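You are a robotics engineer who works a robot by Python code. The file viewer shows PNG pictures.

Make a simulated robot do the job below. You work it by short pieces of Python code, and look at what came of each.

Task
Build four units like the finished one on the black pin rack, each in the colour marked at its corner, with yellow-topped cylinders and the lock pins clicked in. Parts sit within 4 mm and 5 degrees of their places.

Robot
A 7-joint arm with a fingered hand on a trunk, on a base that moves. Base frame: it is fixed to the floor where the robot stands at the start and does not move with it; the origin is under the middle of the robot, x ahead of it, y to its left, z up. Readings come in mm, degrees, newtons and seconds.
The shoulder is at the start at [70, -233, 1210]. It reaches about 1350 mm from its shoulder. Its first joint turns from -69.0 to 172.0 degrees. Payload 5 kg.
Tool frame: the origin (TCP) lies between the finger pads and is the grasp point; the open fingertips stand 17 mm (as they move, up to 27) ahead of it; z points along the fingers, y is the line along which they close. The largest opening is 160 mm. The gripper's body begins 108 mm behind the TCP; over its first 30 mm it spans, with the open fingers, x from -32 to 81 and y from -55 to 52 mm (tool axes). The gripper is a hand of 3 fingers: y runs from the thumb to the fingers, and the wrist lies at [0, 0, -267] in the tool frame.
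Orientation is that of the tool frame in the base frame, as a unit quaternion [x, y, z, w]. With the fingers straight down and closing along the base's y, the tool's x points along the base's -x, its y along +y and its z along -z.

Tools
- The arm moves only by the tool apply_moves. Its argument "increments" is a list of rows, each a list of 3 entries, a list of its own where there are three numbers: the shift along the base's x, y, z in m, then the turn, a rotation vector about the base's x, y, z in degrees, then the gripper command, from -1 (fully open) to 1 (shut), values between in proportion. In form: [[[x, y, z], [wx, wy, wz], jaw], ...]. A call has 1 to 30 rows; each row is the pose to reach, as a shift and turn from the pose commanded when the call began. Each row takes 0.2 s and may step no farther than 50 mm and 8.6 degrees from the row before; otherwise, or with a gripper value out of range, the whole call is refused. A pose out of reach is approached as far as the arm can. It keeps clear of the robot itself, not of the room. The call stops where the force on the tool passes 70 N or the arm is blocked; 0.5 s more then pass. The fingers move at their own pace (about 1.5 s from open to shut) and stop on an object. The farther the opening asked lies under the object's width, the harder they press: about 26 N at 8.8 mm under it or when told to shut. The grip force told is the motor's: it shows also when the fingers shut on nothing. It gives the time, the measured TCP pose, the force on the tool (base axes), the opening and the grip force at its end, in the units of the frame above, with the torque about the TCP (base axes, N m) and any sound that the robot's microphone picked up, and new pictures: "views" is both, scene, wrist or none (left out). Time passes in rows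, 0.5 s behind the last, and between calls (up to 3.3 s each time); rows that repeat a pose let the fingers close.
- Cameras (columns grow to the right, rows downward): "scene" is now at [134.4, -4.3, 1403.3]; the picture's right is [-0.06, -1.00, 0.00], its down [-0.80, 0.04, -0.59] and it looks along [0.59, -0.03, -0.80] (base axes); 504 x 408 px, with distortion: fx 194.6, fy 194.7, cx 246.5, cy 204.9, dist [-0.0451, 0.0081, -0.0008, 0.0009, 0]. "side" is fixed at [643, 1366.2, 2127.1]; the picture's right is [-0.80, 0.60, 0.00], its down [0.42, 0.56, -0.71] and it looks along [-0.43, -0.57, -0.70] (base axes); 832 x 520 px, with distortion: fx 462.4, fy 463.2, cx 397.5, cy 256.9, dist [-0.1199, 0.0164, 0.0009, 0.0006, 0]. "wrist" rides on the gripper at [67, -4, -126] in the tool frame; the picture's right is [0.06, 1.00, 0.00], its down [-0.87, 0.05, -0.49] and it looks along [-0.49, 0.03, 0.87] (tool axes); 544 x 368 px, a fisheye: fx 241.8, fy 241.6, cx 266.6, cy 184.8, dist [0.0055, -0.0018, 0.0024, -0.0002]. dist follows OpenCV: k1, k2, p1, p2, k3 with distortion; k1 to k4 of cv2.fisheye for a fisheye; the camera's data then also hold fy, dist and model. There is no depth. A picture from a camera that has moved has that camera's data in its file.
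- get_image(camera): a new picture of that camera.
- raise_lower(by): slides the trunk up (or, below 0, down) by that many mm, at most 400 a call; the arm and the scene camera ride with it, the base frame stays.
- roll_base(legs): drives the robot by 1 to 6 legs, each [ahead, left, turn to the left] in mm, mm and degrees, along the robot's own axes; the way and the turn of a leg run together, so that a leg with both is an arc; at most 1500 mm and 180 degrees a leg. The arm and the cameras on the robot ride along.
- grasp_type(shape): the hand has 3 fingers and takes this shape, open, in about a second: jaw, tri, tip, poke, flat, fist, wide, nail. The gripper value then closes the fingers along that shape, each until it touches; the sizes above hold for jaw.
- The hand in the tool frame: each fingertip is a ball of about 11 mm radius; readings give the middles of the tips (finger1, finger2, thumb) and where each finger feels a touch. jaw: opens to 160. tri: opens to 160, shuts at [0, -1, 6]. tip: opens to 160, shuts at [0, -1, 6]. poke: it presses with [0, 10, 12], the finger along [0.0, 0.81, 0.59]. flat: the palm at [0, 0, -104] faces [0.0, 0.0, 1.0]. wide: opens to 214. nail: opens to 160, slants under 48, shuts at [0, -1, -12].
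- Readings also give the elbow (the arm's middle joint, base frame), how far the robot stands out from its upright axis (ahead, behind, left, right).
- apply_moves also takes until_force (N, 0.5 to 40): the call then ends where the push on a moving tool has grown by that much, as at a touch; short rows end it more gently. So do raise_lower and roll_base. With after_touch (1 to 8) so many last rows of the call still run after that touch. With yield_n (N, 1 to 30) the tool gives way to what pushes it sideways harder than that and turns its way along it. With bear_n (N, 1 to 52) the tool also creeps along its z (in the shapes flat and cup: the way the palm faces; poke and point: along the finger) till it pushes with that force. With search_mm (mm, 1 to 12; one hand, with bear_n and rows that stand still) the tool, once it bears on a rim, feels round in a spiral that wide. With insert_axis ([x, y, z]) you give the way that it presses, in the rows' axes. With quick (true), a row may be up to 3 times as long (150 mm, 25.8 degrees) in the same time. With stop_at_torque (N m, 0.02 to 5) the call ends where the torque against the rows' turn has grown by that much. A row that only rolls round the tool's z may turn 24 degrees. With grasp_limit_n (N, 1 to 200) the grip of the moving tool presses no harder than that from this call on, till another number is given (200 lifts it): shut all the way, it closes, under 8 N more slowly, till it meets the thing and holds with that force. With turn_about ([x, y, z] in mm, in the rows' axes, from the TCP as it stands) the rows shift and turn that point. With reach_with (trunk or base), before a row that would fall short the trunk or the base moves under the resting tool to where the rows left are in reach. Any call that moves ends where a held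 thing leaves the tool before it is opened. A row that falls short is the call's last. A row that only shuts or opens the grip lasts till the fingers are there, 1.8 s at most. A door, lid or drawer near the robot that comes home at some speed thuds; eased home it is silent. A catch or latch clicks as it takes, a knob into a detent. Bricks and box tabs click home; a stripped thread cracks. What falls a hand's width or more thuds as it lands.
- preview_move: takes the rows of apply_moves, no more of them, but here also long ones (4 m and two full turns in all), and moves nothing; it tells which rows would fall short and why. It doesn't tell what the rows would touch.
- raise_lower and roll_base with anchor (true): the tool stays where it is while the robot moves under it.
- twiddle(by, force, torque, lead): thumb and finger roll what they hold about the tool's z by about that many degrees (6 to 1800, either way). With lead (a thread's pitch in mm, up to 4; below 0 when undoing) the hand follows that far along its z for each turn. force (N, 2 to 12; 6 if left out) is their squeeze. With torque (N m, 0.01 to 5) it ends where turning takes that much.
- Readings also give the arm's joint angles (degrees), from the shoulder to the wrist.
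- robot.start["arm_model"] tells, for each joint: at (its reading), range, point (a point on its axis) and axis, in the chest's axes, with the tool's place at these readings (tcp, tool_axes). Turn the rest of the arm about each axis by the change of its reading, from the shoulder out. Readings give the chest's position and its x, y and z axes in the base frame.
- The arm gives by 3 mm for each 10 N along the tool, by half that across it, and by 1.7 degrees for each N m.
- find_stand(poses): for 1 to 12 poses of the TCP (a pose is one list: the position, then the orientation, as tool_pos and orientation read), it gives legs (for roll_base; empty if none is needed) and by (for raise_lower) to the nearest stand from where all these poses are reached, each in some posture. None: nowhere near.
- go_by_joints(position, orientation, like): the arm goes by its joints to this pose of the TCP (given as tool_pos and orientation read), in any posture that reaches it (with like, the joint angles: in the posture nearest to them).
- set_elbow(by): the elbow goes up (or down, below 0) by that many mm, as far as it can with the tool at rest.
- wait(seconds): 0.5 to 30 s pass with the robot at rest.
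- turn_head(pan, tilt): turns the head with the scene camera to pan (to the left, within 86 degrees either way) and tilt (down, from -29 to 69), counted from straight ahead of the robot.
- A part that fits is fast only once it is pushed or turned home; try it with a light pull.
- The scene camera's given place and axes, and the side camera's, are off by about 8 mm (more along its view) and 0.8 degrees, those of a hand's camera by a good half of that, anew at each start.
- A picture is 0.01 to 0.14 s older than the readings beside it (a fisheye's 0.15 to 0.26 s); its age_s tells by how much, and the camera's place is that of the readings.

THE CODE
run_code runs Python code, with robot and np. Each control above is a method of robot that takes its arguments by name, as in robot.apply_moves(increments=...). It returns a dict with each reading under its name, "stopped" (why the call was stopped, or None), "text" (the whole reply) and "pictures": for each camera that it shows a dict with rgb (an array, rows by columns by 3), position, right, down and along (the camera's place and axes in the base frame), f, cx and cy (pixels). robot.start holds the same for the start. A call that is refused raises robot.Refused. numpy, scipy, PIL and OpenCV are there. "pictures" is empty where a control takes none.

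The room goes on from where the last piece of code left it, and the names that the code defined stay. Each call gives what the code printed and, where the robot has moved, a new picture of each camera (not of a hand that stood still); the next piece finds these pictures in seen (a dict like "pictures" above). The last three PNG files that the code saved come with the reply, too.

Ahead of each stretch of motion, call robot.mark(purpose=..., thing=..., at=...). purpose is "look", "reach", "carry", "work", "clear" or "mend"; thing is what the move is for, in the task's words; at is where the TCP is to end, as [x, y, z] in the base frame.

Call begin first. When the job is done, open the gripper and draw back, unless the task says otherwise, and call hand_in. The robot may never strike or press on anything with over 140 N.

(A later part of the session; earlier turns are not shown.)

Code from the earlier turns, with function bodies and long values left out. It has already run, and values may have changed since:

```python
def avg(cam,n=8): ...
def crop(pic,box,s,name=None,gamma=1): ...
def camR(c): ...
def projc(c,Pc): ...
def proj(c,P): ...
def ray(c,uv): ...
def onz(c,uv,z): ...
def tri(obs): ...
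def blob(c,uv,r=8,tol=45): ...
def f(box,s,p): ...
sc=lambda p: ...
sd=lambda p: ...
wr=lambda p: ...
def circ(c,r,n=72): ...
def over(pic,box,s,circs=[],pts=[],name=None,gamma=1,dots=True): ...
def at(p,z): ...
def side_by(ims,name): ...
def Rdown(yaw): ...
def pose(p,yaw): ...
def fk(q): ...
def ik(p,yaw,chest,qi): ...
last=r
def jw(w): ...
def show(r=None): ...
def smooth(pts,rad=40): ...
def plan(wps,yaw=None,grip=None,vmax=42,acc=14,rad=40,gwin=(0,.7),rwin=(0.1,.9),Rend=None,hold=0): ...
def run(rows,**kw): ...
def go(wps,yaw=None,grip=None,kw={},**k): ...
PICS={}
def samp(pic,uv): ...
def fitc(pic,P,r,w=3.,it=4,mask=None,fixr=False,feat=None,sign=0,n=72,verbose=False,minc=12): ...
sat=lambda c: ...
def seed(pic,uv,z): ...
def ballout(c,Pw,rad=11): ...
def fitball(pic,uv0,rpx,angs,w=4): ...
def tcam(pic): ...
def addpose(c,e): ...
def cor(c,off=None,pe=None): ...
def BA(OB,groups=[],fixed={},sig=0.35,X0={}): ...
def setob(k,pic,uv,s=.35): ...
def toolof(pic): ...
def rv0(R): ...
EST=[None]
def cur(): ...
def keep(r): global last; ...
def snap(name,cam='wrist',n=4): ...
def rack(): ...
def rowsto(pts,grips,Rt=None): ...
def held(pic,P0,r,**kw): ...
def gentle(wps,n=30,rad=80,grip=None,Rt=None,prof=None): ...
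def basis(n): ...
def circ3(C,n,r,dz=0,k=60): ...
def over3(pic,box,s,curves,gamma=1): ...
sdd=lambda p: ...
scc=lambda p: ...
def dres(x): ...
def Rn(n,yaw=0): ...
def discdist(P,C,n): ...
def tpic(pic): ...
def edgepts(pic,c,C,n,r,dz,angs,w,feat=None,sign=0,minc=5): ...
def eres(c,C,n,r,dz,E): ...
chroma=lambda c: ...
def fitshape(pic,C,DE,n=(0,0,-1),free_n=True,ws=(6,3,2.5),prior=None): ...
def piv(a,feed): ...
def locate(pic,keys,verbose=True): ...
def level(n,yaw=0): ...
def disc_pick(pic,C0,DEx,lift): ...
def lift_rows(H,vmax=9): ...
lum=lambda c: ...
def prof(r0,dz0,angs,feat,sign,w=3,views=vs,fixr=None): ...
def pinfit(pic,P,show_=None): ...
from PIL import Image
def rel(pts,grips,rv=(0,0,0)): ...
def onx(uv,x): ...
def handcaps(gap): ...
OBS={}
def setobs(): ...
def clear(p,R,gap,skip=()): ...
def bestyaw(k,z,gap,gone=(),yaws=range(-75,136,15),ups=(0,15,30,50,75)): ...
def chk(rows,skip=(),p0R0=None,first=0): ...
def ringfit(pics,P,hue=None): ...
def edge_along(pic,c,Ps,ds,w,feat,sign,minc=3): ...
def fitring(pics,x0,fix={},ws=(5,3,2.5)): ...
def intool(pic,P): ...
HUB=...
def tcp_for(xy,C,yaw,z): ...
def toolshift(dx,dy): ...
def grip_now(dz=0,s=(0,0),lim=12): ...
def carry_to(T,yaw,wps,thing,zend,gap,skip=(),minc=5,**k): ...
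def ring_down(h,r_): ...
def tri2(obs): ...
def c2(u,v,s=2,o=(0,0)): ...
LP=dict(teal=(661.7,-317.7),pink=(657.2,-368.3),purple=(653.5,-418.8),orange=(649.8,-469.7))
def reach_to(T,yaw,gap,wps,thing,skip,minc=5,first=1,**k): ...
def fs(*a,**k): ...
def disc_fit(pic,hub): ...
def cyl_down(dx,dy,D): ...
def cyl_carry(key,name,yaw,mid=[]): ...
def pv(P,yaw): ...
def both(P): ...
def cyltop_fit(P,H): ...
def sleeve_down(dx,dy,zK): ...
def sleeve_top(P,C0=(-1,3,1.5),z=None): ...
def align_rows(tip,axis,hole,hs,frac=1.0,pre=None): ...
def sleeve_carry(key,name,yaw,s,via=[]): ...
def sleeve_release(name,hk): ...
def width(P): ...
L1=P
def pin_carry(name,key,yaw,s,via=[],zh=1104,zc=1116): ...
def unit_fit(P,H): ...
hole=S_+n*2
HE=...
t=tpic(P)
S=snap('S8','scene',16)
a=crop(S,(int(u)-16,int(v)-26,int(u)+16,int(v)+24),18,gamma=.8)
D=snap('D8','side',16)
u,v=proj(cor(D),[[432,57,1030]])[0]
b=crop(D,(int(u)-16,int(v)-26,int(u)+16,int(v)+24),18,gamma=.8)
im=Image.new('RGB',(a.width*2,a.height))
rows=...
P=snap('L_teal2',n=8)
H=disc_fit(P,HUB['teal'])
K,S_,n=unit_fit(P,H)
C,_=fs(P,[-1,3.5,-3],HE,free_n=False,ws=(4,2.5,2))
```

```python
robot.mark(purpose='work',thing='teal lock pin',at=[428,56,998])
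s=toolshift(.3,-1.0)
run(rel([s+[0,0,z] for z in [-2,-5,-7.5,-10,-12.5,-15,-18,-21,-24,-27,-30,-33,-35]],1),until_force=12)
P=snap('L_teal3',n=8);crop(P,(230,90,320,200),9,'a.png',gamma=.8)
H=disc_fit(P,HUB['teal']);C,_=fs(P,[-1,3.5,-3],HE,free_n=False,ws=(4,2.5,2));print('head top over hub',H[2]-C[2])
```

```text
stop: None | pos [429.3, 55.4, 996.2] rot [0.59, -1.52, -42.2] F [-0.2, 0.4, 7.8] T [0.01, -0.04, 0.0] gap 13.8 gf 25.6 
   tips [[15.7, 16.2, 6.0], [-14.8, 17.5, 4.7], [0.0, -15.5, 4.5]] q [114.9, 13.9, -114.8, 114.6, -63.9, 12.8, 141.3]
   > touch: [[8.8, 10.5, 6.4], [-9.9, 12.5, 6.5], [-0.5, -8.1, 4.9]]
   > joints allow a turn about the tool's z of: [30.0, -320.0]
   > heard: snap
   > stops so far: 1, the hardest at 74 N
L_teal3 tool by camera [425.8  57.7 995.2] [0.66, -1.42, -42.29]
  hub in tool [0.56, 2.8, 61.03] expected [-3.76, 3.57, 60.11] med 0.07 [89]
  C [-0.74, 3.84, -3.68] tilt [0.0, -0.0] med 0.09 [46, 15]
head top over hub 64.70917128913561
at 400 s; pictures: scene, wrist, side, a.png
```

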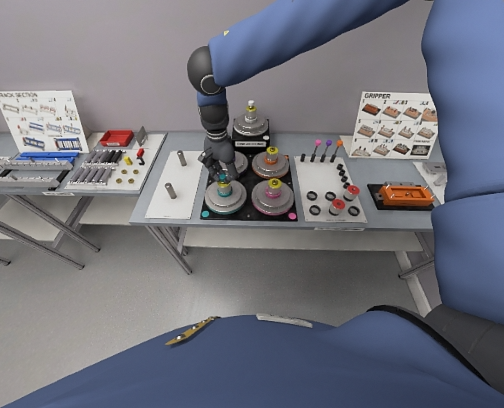

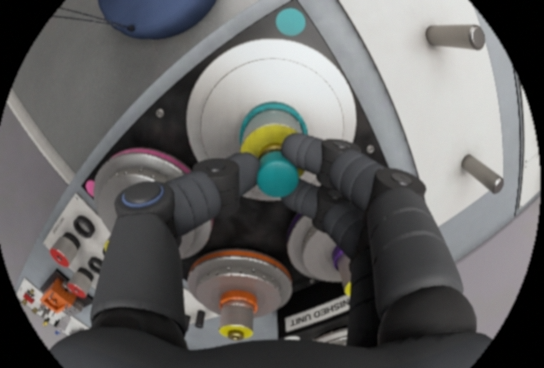

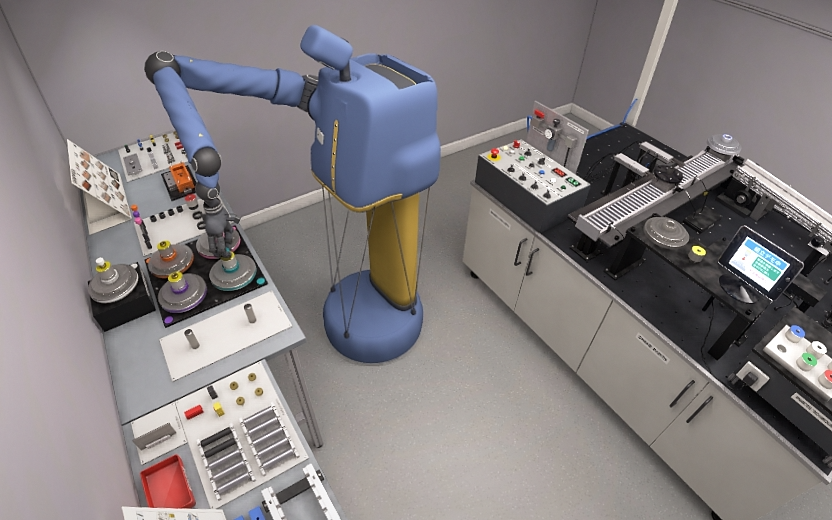

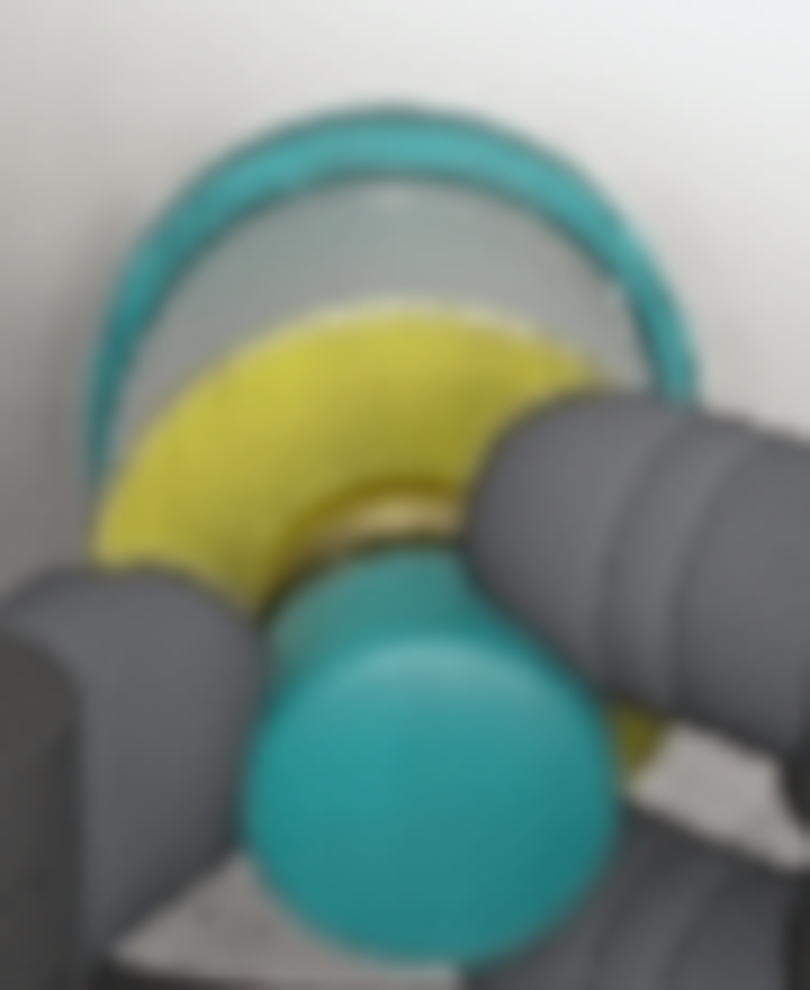

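```python
run(rel([[0,0,2.2],[0,0,3.8],[0,0,3.8]],1))
P=snap('L_teal4',n=6)
H=disc_fit(P,HUB['teal']);C,_=fs(P,[-1,3.5,-3],HE,free_n=False,ws=(4,2.5,2));print('head top over hub',H[2]-C[2])
```

```text
stop: None | pos [429.4, 55.5, 996.5] rot [0.47, -1.41, -42.2] F [-0.5, 0.1, -0.6] T [0.06, 0.05, 0.03] gap 13.5 gf 25.7 
   tips [[15.7, 16.2, 6.0], [-14.9, 17.4, 7.4], [-0.2, -17.6, 3.7]] q [115.0, 13.9, -114.7, 114.6, -64.0, 12.9, 141.3]
   > touch: [[8.6, 11.3, 5.8], [-9.8, 12.8, 6.0], [-0.8, -7.9, 4.3]]
   > joints allow a turn about the tool's z of: [30.0, -320.0]
   > stops so far: 1, the hardest at 74 N
L_teal4 tool by camera [425.8  57.7 995.5] [0.57, -1.37, -42.29]
  hub in tool [0.57, 2.87, 59.22] expected [-3.79, 3.6, 60.37] med 0.06 [89]
  C [-1.0, 3.84, -3.02] tilt [0.0, 0.0] med 0.07 [46, 15]
head top over hub 62.23569232379552
at 400 s; pictures: scene, wrist, side
```

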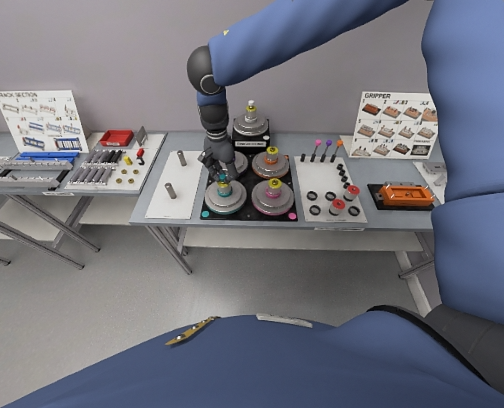

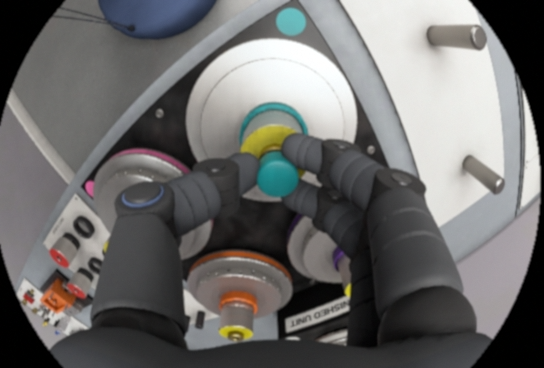

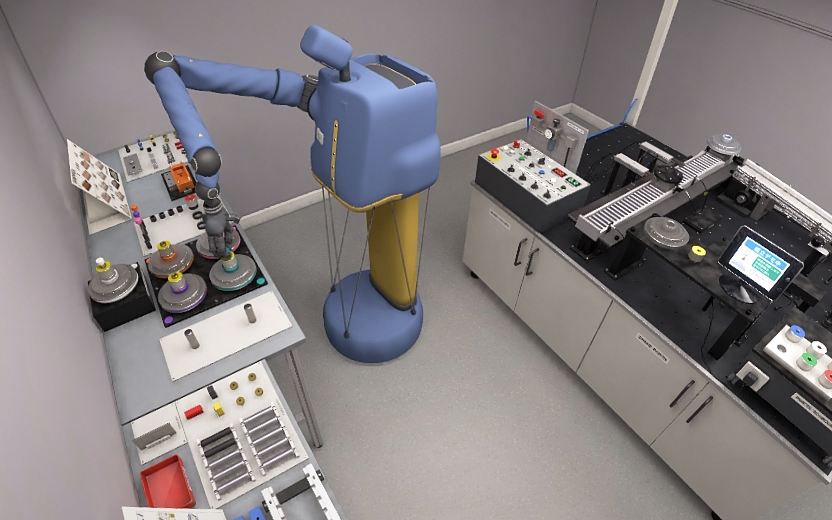

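```python
run(rel([[0,0,2.2],[0,0,2.2],[0,0,2.2]],1))
P=snap('L_teal5',n=6)
H=disc_fit(P,HUB['teal']);C,_=fs(P,[-1,3.5,-3],HE,free_n=False,ws=(4,2.5,2));print('head top over hub',H[2]-C[2])
for k in ['L_teal3','L_teal4','L_teal5']:
    t=tpic(PICS[k]);print(fitc(t,[0,3,26],24.05,feat=sat,sign=-1,w=4,fixr=True,mask=lambda a:(a<30)|(a>275))[0])
```

```text
stop: None | pos [427.8, 55.6, 996.5] rot [0.47, -1.52, -42.2] F [0.2, -0.3, -7.8] T [0.02, 0.05, -0.01] gap 13.4 gf 26.0 
   tips [[15.7, 16.2, 6.0], [-14.9, 17.4, 7.4], [-0.2, -17.6, 3.7]] q [115.0, 14.0, -114.6, 114.8, -64.0, 12.9, 141.4]
   > mean force: [0.8, 0.2, -7.62]
   > touch: [[8.9, 10.6, 6.7], [-9.8, 14.1, 5.7], [-0.1, -7.2, 4.7]]
   > joints allow a turn about the tool's z of: [30.0, -320.0]
   > stops so far: 1, the hardest at 74 N
L_teal5 tool by camera [427.9  56.4 995.4] [0.52, -1.51, -42.22]
  hub in tool [0.23, 3.31, 59.81] expected [-1.19, 3.18, 60.2] med 0.05 [89]
  C [-1.04, 3.81, -2.58] tilt [0.0, 0.0] med 0.07 [46, 16]
head top over hub 62.387912505524376
[-0.2  2.6 26. ]
[-0.7  2.6 26. ]
[-0.8  3.  26. ]
at 401 s; pictures: scene, wrist, side
```

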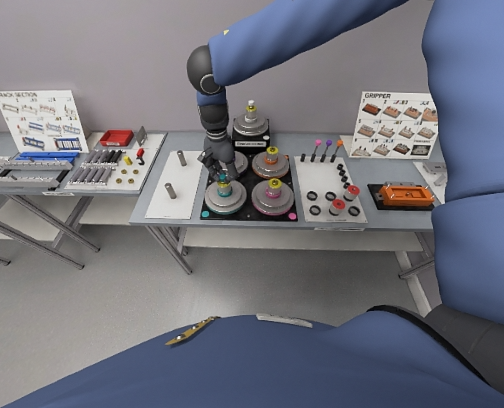

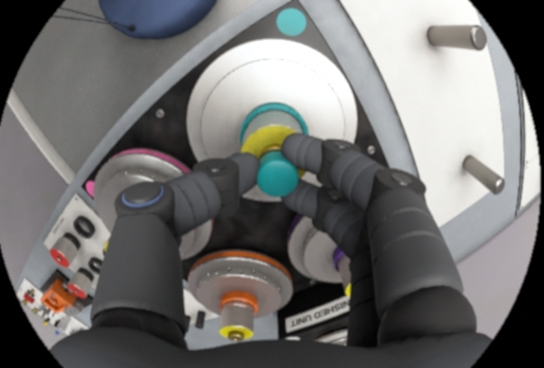

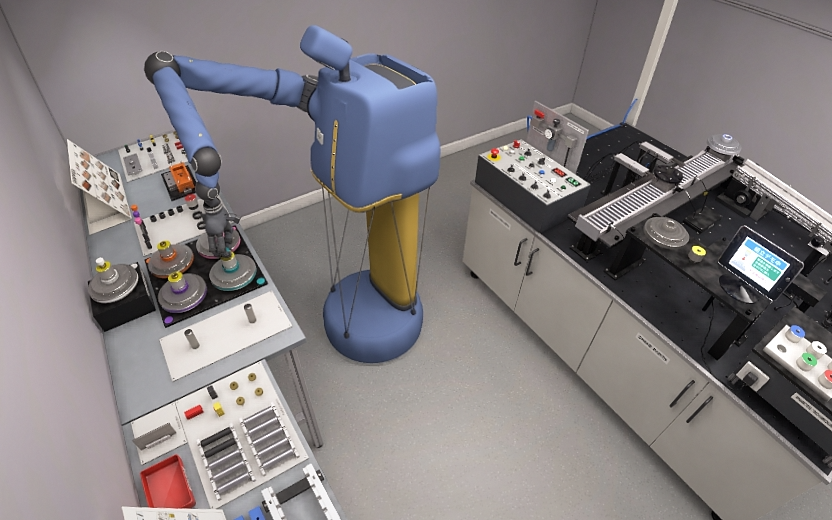

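```python
print(onz(cor(L1),[c2(430,441),c2(349,502)],973.8))
LP.update(pink=(656.0,-369.7),purple=(652.2,-420.3),orange=(648.3,-470.8))
for k,n_ in dict(lpink='pink',lpur='purple',lora='orange').items():
    p=LP[n_];OBS[k]=[(*p,9,855,896),(*p,4.5,855,972),(*p,12.5,950,974.5)]
OBS['hT'].append((*HUB['teal'],12.5,970,1001))
def pin_release(name):
    e=both(PICS[list(PICS)[-1]])
    robot.mark(purpose='clear',thing=name+' lock pin',at=[float(e[0][0]),float(e[0][1]),1040])
    run(rel([[0,0,0]],[jw(40)]))
    P=snap('LR_'+name,n=6);crop(P,(220,90,330,220),6,'c.png',gamma=.8);EST[0]=both(P)
def pin_reach(name,key,yaw=-50):
    T=tcp_for(LP[name],[-.5,3.3],yaw,972.3);p0,_=cur()
    reach_to(T,yaw,40,[[p0[0],p0[1],1045],[T[0],T[1],1035]],name+' lock pin',[key],rwin=(.1,.75),gwin=(.2,.7),rad=25,acc=8,hold=2,minc=4,first=1)
    P=snap('LG_'+name,n=8);crop(P,(0,0,544,368),2,'a.png')
    HE0=[['far',12.3,0,np.r_[np.arange(85,181,4.),-np.arange(85,180,4.)],sat,-1],['near',12.3,-12,np.arange(-60,61,4.),sat,-1]]
    C,n=fs(P,[-.5,3,-1],HE0,free_n=False,ws=(6,2.5,2))
    over(tpic(P),(240,105,310,200),8,circs=[(C,12.3),(C+[0,0,12],12.3),(C+[0,0,78],3.7),(C+[0,0,78],9),(C+[0,0,116],9)],name='b.png')
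    return P,C
pin_release('teal')
P,C=pin_reach('pink','lpink')
```

```text
[[ 655.5 -370.6  973.8]
 [ 650.5 -420.1  973.8]]
stop: None | pos [428.0, 55.5, 996.3] rot [0.47, -1.52, -42.3] F [-0.3, 0.3, -0.9] T [0.0, 0.0, -0.01] gap 42.0 gf 0.1 
   tips [[15.0, 31.0, 5.7], [-15.5, 31.3, 6.0], [-0.1, -31.9, 4.7]] q [114.9, 13.9, -114.6, 114.7, -64.1, 12.8, 141.3]
   > mean force: [-0.2, 0.08, -0.06]
   > joints allow a turn about the tool's z of: [30.0, -320.0]
   > stops so far: 1, the hardest at 74 N
LR_teal tool by camera [428.2  56.3 995.3] [0.55, -1.59, -42.23]
21 (5.7, 'hT', 1)
stop: None | pos [652.7, -372.0, 974.5] rot [-0.24, 0.0, -49.9] F [-0.4, -0.7, -0.1] T [0.0, -0.02, -0.02] gap 42.0 gf 0.0 
   tips [[15.0, 31.0, 5.7], [-15.5, 31.3, 6.0], [-0.1, -31.9, 4.7]] q [114.3, 38.9, -129.6, 87.1, -67.3, 19.3, 95.8]
   > mean force: [-0.06, 0.11, -0.13]
   > joints allow a turn about the tool's z of: [80.0, -270.0]
   > stops so far: 1, the hardest at 74 N
LG_pink tool by camera [ 652.1 -370.7  973.5] [-0.2, -0.2, -50.02]
  C [2.04, 3.1, -2.25] tilt [0.0, 0.0] med 0.12 [48, 31]
at 407 s; pictures: scene, wrist, side, c.png, a.png, b.png
```

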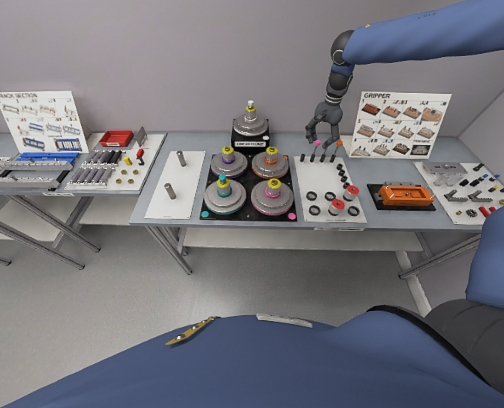

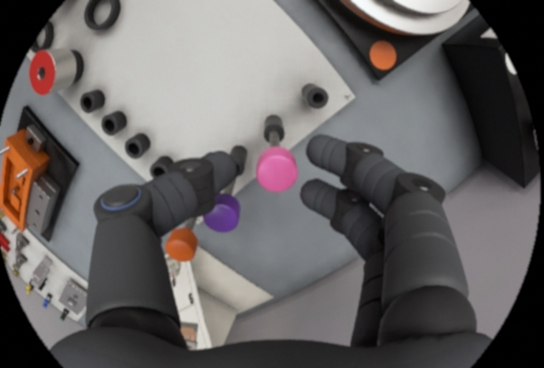

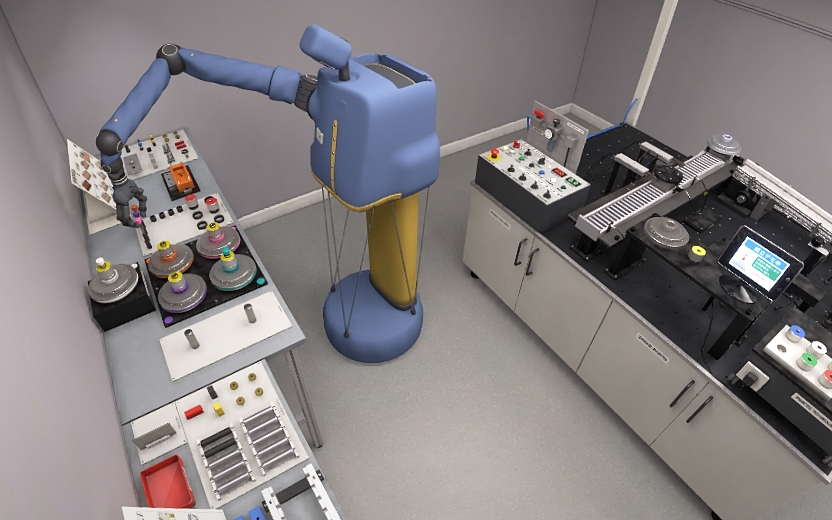

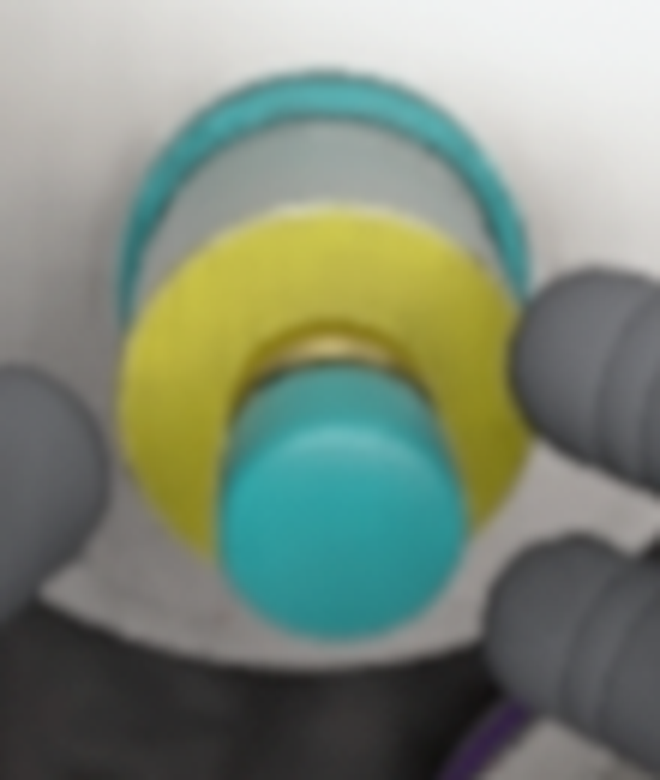

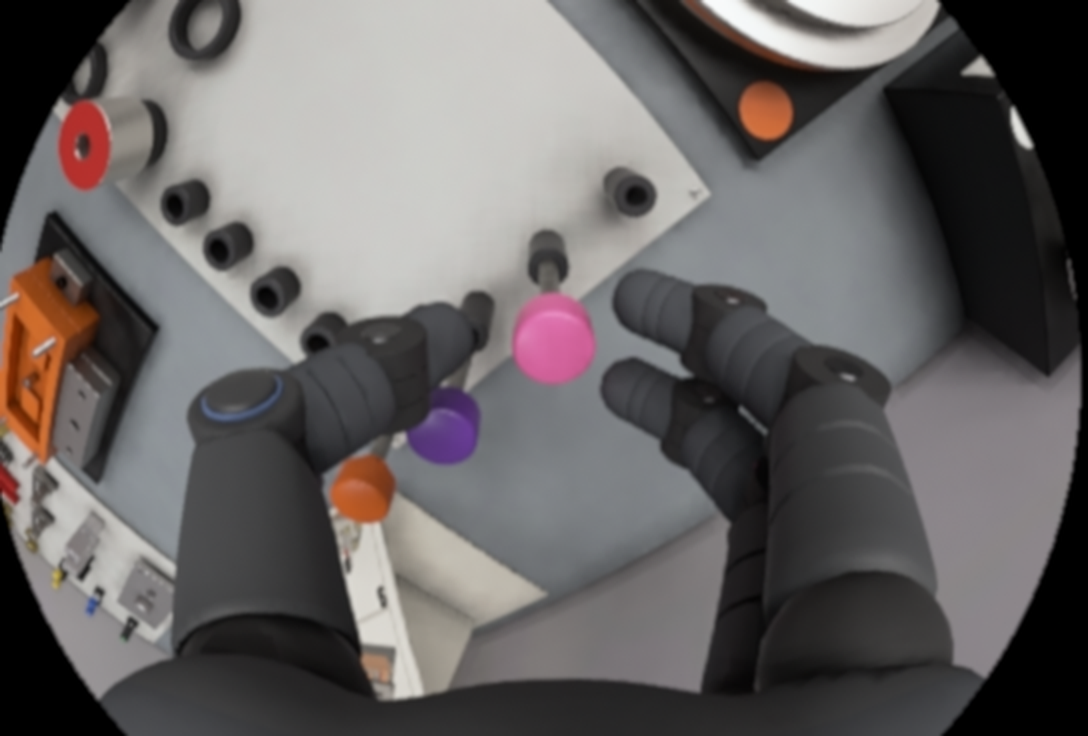

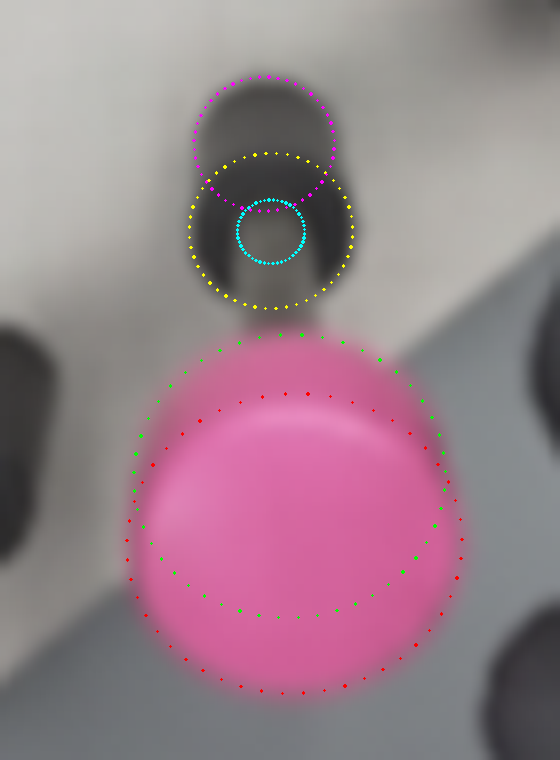

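```python
def pin_look(P,H):
    K,S_,n=unit_fit(P,H);hole=K+n*8
    C,_=fs(P,[-.7,3.5,-3],HE,free_n=False,ws=(4,2.5,2));t=tpic(P)
    a=over(t,(257,108,289,156),20,circs=[(hole,4.4),(hole,11.5),(np.r_[C[:2],108.5],3.7),(np.r_[C[:2],56],3.7)],gamma=1.2);b=crop(P,(257,108,289,156),20,gamma=1.2)
    im=Image.new('RGB',(a.width*2,a.height));im.paste(a,(0,0));im.paste(b,(a.width,0));im.save('b.png')
    print('hole',hole,'px',(proj(cor(t),[hole,np.r_[C[:2],108.5],np.r_[C[0]+3.7,C[1],108.5]])-[257,108]+.5)*20-.5)
    return K,hole,C
P,H=pin_carry('pink','lpink',-45,toolshift(2.1,0),zh=1103,zc=1114)
K,hole,C=pin_look(P,H)
```

```text
stop: None | pos [653.0, -370.6, 975.5] rot [-0.24, 0.0, -49.9] F [-0.4, 0.0, -0.1] T [-0.01, -0.04, -0.02] gap 34.5 gf 6.6 
   tips [[15.0, 25.3, 6.6], [-14.7, 26.3, 5.4], [-0.6, -27.8, 4.3]] q [114.2, 38.8, -129.5, 87.2, -67.4, 19.3, 96.0]
   > joints allow a turn about the tool's z of: [80.0, -270.0]
   > stops so far: 1, the hardest at 74 N
stop: None | pos [653.1, -370.6, 975.2] rot [-0.12, -0.12, -49.9] F [1.1, 1.0, 0.0] T [0.0, -0.04, 0.0] gap 13.6 gf 25.9 
   tips [[15.5, 15.0, 5.6], [-15.0, 17.0, 5.6], [0.1, -17.6, 4.4]] q [114.2, 38.8, -129.5, 87.3, -67.3, 19.2, 96.1]
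   > mean force: [0.05, 0.02, 0.03]
   > touch: [[9.3, 10.2, 6.5], [-9.7, 12.4, 6.8], [0.0, -9.0, 3.4]]
   > joints allow a turn about the tool's z of: [80.0, -270.0]
   > stops so far: 1, the hardest at 74 N
20 (16.2, 'lpur', 0)
stop: None | pos [417.3, -136.8, 1102.5] rot [0.12, 0.35, -45.03] F [0.1, -0.1, -0.4] T [-0.01, -0.02, -0.02] gap 13.6 gf 26.4 
   tips [[15.5, 15.0, 5.6], [-15.0, 17.0, 5.6], [0.1, -17.6, 4.4]] q [127.2, 34.2, -118.0, 123.5, -68.8, 22.2, 131.3]
   > mean force: [0.3, -0.04, -0.33]
   > touch: [[8.8, 9.4, 5.2], [-10.5, 12.9, 7.1], [0.3, -9.2, 3.8]]
   > joints allow a turn about the tool's z of: [40.0, -300.0]
   > stops so far: 1, the hardest at 74 N
L_pink tool by camera [ 415.5 -136.8 1103. ] [0.08, 0.35, -45.18]
  hub in tool [1.42, 2.8, 164.84] expected [-0.91, 1.88, 167.7] med 0.06 [89]
  cyl [1.26, 1.68, 129.82] 0.08 flange [2.62, 1.47, 123.8] 0.12
  C [-0.06, 2.62, -3.1] tilt [0.0, 0.0] med 0.11 [46, 15]
hole [  1.3   1.7 121.8] px [[290.4 276. ]
 [311.2 368.1]
 [316.1 297.9]]
at 413 s; pictures: scene, wrist, side, a.png, b.png
```

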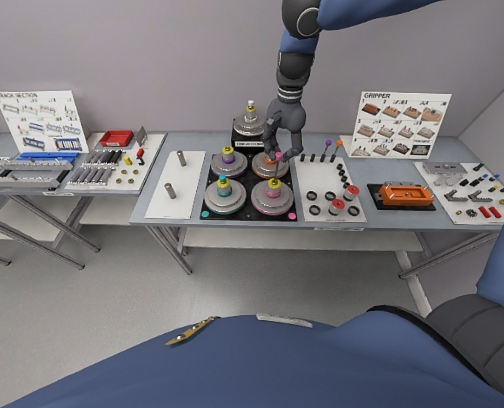

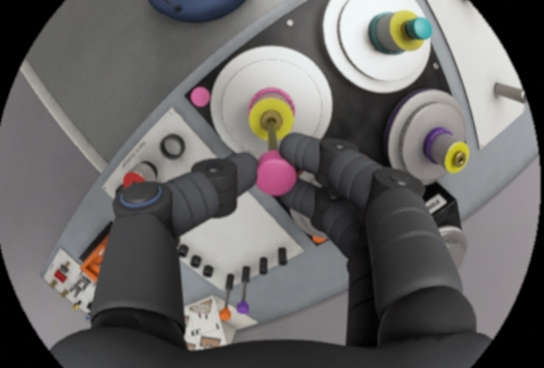

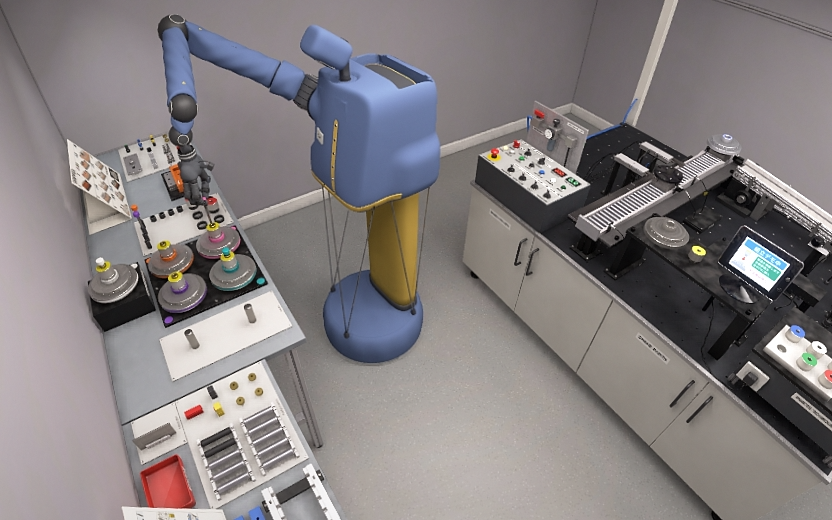

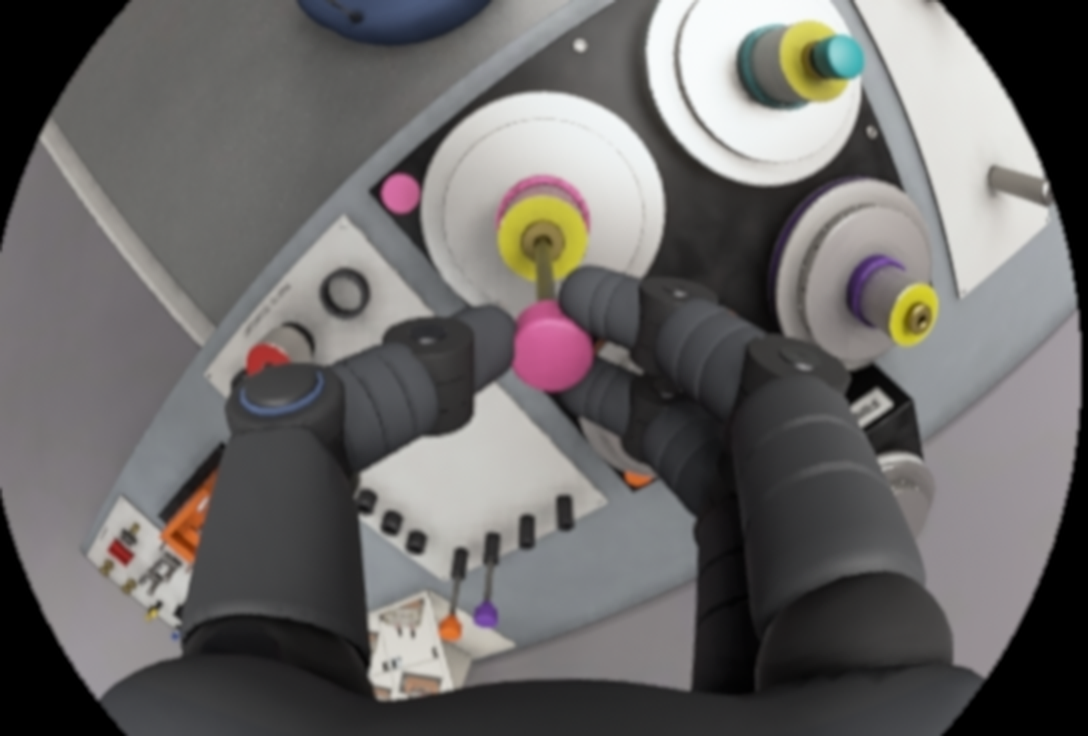

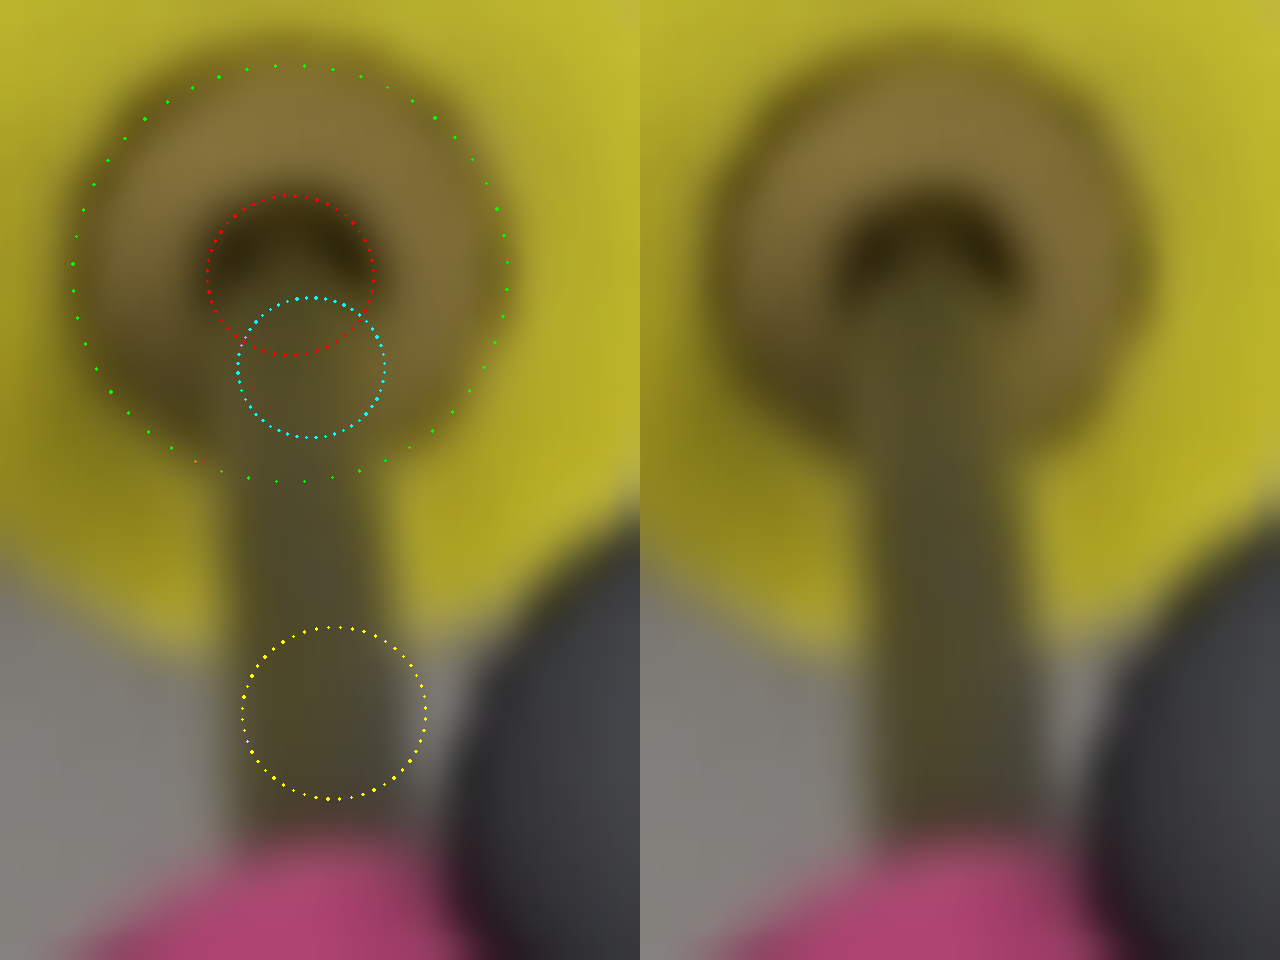

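```python
def pin_feed(name,tip,C,hole):
    rows=align_rows(tip,np.array(tip)-C,hole,[10,6,3.5,1.5,0,-1.5,-3,-5,-8,-13,-20,-30,-42,-54,-62])
    r=run(rows,until_force=4)
    P=snap('LF_'+name,n=8);crop(P,(230,90,320,200),9,'a.png',gamma=.8)
    H=disc_fit(P,HUB[name]);K,S_,n=unit_fit(P,H);C,_=fs(P,[-1,3.5,-3],HE,free_n=False,ws=(4,2.5,2))
    ax=(H+n*(H[2]-C[2])+K+n*(K[2]-C[2]))/2;d=ax[:2]-C[:2];print('head off axis',d,'to go',H[2]-C[2]-63.5)
    return r,d,H[2]-C[2]-63.5
r,d,togo=pin_feed('pink',[2.1,1.65,108.5],C,[1.55,1.65,121.8])
```

```text
turn [-0.6 -1.4 -0. ] shift [ -2.4   0.9 -13.3]
stop: None | pos [413.4, -137.3, 1028.0] rot [0.12, -1.41, -45.03] F [-0.7, -0.1, 0.0] T [0.0, 0.04, 0.0] gap 13.7 gf 25.9 
   tips [[15.5, 15.0, 5.6], [-15.0, 17.0, 5.6], [0.1, -17.6, 4.4]] q [121.7, 33.3, -120.7, 125.3, -65.8, 12.8, 133.4]
   > touch: [[8.8, 10.3, 6.3], [-10.1, 11.9, 6.2], [0.1, -8.4, 3.6]]
   > joints allow a turn about the tool's z of: [40.0, -310.0]
   > stops so far: 1, the hardest at 74 N
LF_pink tool by camera [ 413.4 -136.4 1027.6] [0.27, -1.49, -45.2]
  hub in tool [1.4, 2.3, 94.65] expected [0.31, 1.7, 92.38] med 0.07 [89]
  cyl [0.4, 1.58, 59.64] 0.1 flange [2.01, 1.9, 53.64] 0.2
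  C [-0.32, 2.42, -3.12] tilt [0.0, 0.0] med 0.07 [46, 15]
head off axis [-0.5  0.6] to go 34.264785557642696
at 418 s; pictures: scene, wrist, side, a.png
```

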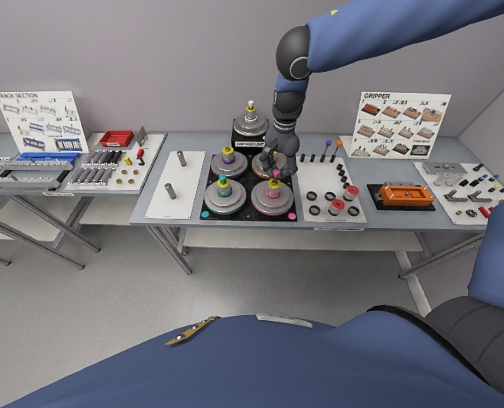

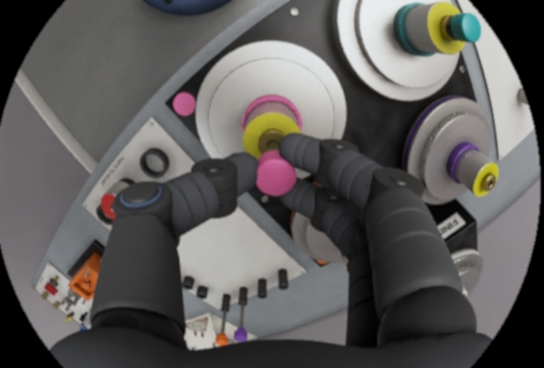

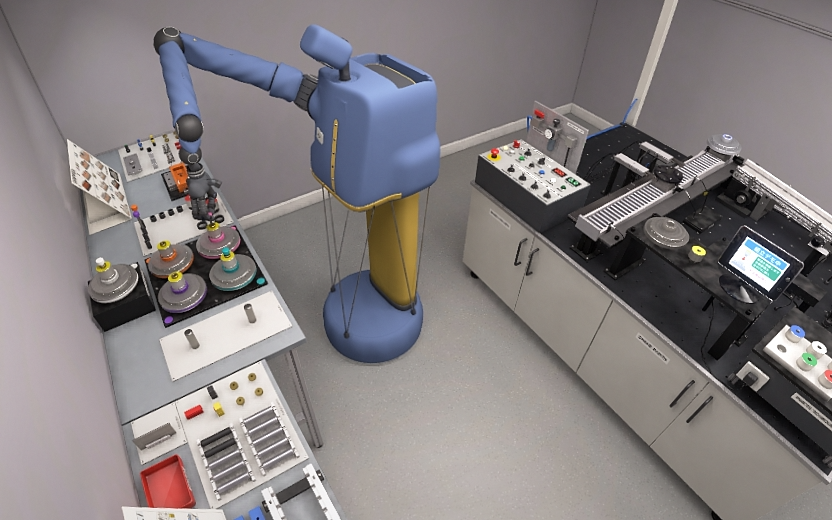

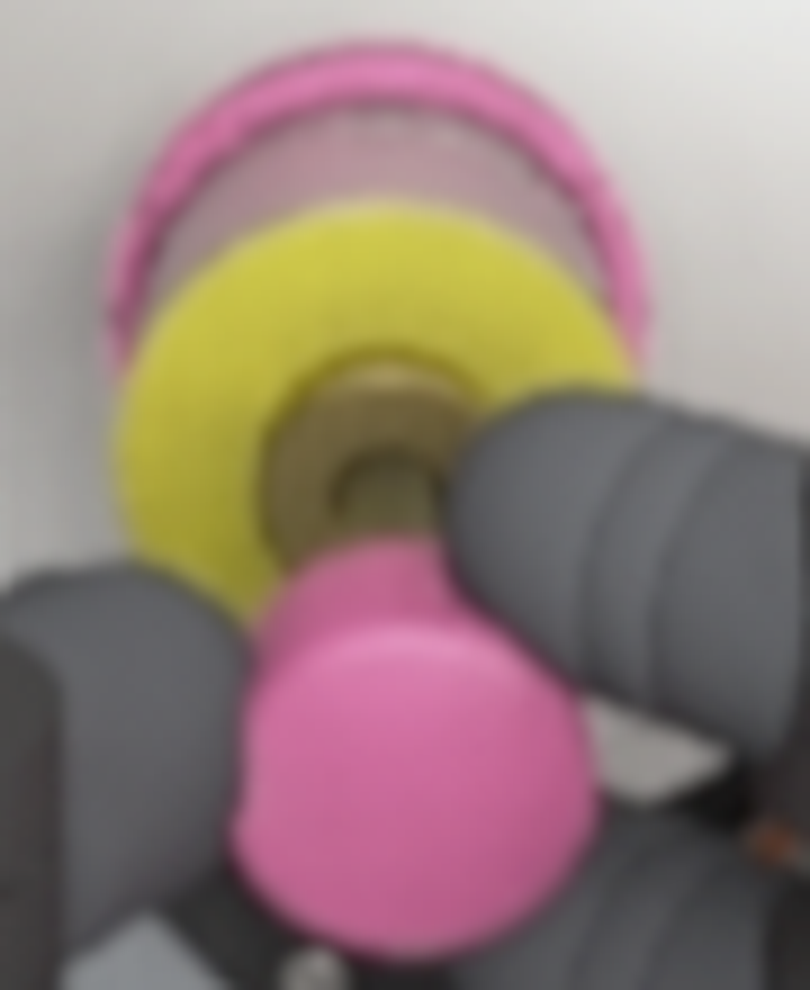

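```python
def pin_push(name,d,D=35):
    p0,_=cur();robot.mark(purpose='work',thing=name+' lock pin',at=[float(p0[0]),float(p0[1]),997])
    s=toolshift(d[0]*.7,d[1]*.7)
    r=run(rel([s+[0,0,z] for z in [-2.5,-6,-9,-12,-15,-18.5,-22,-25,-28,-31,-33,-D]],1),until_force=12)
    P=snap('LP_'+name,n=8);crop(P,(230,90,320,200),7,'a.png',gamma=.8)
    H=disc_fit(P,HUB[name]);C,_=fs(P,[-1,3.5,-3],HE,free_n=False,ws=(4,2.5,2));print('head top over hub',H[2]-C[2]);return r
r=pin_push('pink',d,35)
```

```text
stop: stopped in row 12: the force on the tool changed by as much as was asked; the commanded pose now lies on the row's line, as far along as the tool got | pos [414.5, -137.2, 997.9] rot [0.12, -1.41, -45.18] F [-1.0, 1.1, 3.4] T [0.05, 0.05, 0.0] gap 13.7 gf 26.1 
   tips [[15.4, 13.6, 6.1], [-15.0, 17.0, 5.6], [0.1, -17.6, 4.4]] q [119.4, 32.8, -122.0, 125.0, -64.5, 10.0, 133.4]
   > touch: [[9.1, 10.1, 5.7], [-10.3, 12.0, 5.9], [-0.4, -8.6, 4.9]]
   > joints allow a turn about the tool's z of: [40.0, -310.0]
   > heard: snap
   > stops so far: 1, the hardest at 74 N
   > stopped in row 12: the force on the tool changed by as much as was asked; the commanded pose now lies on the row's line, as far along as the tool got
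LP_pink tool by camera [ 413.6 -135.3  998.1] [0.23, -1.46, -45.23]
  hub in tool [1.6, 1.85, 61.39] expected [-1.02, 1.23, 62.87] med 0.07 [89]
  C [-0.49, 2.61, -2.71] tilt [0.0, 0.0] med 0.06 [46, 15]
head top over hub 64.09749083567736
at 421 s; pictures: scene, wrist, side, a.png
```

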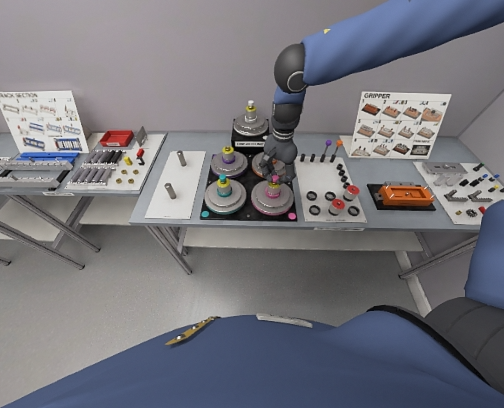

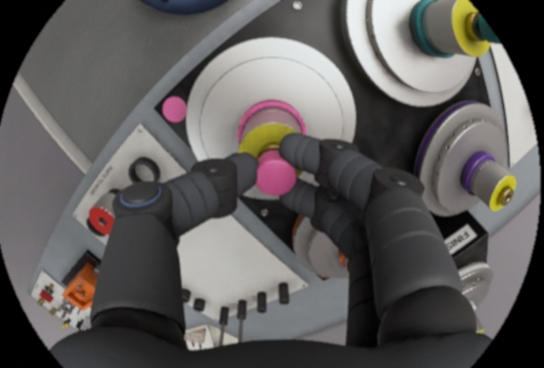

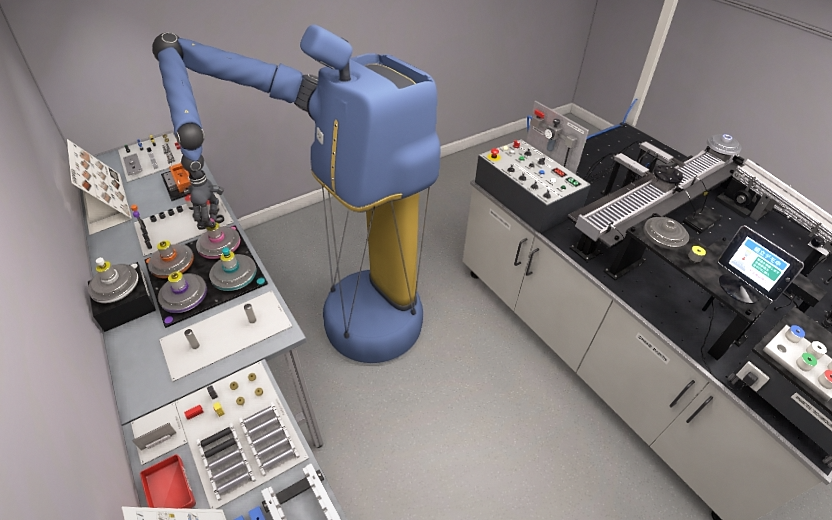

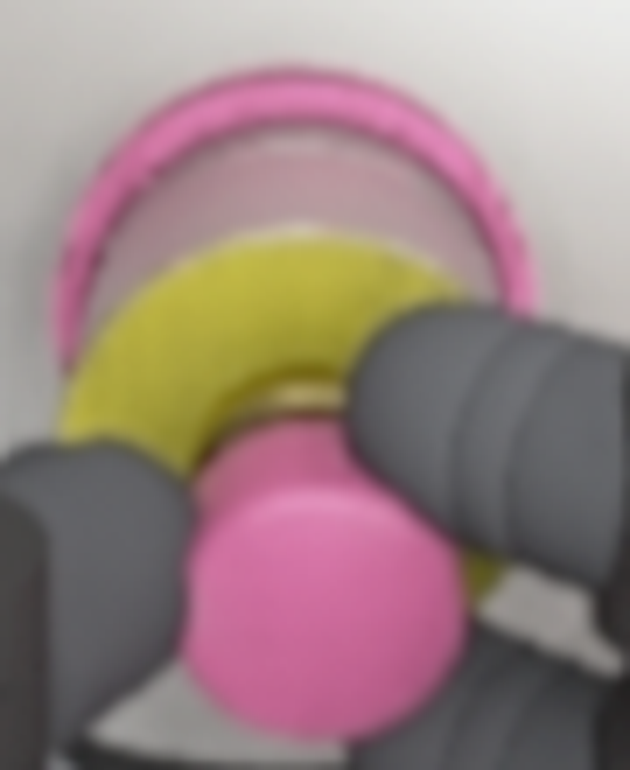

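```python
def pin_try(name):
    F0=last['force'][2];z0=last['tool_pos'][2];up=float(np.clip((F0+5.5)/2.6,2,6.5))
    r=run(rel([[0,0,up*.6],[0,0,up],[0,0,up]],1));P=snap('LT_'+name,n=4)
    print('pull',r['force'][2],'rose',r['tool_pos'][2]-z0);return r['force'][2]<-3
ok=pin_try('pink')
if ok:
    OBS['hK'].append((*HUB['pink'],12.5,970,1001))
    pin_release('pink')
    LP.update(purple=(650.6,-419.3),orange=(646.8,-469.8))
    P,C=pin_reach('purple','lpur')
```

```text
stop: None | pos [413.7, -136.2, 997.5] rot [0.12, -1.41, -45.28] F [-0.3, -0.2, -6.9] T [0.01, 0.06, 0.0] gap 13.7 gf 26.5 
   tips [[15.4, 13.6, 6.1], [-15.0, 17.0, 5.6], [0.1, -17.6, 4.4]] q [119.5, 32.7, -121.8, 125.2, -64.6, 10.1, 133.5]
   > touch: [[8.8, 9.8, 6.1], [-9.7, 11.0, 6.2], [0.1, -9.1, 3.4]]
   > joints allow a turn about the tool's z of: [40.0, -310.0]
   > stops so far: 1, the hardest at 74 N
LT_pink tool by camera [ 413.8 -134.7  997.1] [0.18, -1.4, -45.27]
pull -6.9 rose -0.39999999999997726
stop: None | pos [413.8, -136.2, 997.0] rot [0.24, -1.53, -45.18] F [0.0, 0.3, 0.1] T [0.01, 0.02, 0.01] gap 40.9 gf 0.0 
   tips [[15.2, 31.4, 6.3], [-15.0, 30.5, 6.3], [0.4, -32.1, 4.5]] q [119.4, 32.8, -121.8, 125.2, -64.6, 9.9, 133.5]
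   > mean force: [-0.48, -0.17, 0.18]
   > joints allow a turn about the tool's z of: [40.0, -310.0]
   > stops so far: 1, the hardest at 74 N
LR_pink tool by camera [ 414.  -135.1  998. ] [0.25, -1.68, -45.15]
19 (8.0, 'hK', 1)
stop: None | pos [648.6, -422.4, 974.9] rot [-0.47, 0.0, -49.65] F [0.3, -0.2, 0.2] T [0.02, -0.02, 0.0] gap 41.0 gf 0.1 
   tips [[15.2, 31.4, 6.3], [-15.0, 30.5, 6.3], [0.4, -32.1, 4.5]] q [115.1, 41.7, -131.0, 86.0, -68.0, 19.4, 91.3]
   > mean force: [0.22, 0.57, 0.14]
   > joints allow a turn about the tool's z of: [80.0, -260.0]
   > stops so far: 1, the hardest at 74 N
LG_purple tool by camera [ 648.  -422.1  976.2] [-0.51, -0.01, -49.75]
  C [0.82, 5.36, 2.7] tilt [0.0, 0.0] med 0.09 [48, 31]
at 427 s; pictures: scene, wrist, side, c.png, a.png, b.png
```

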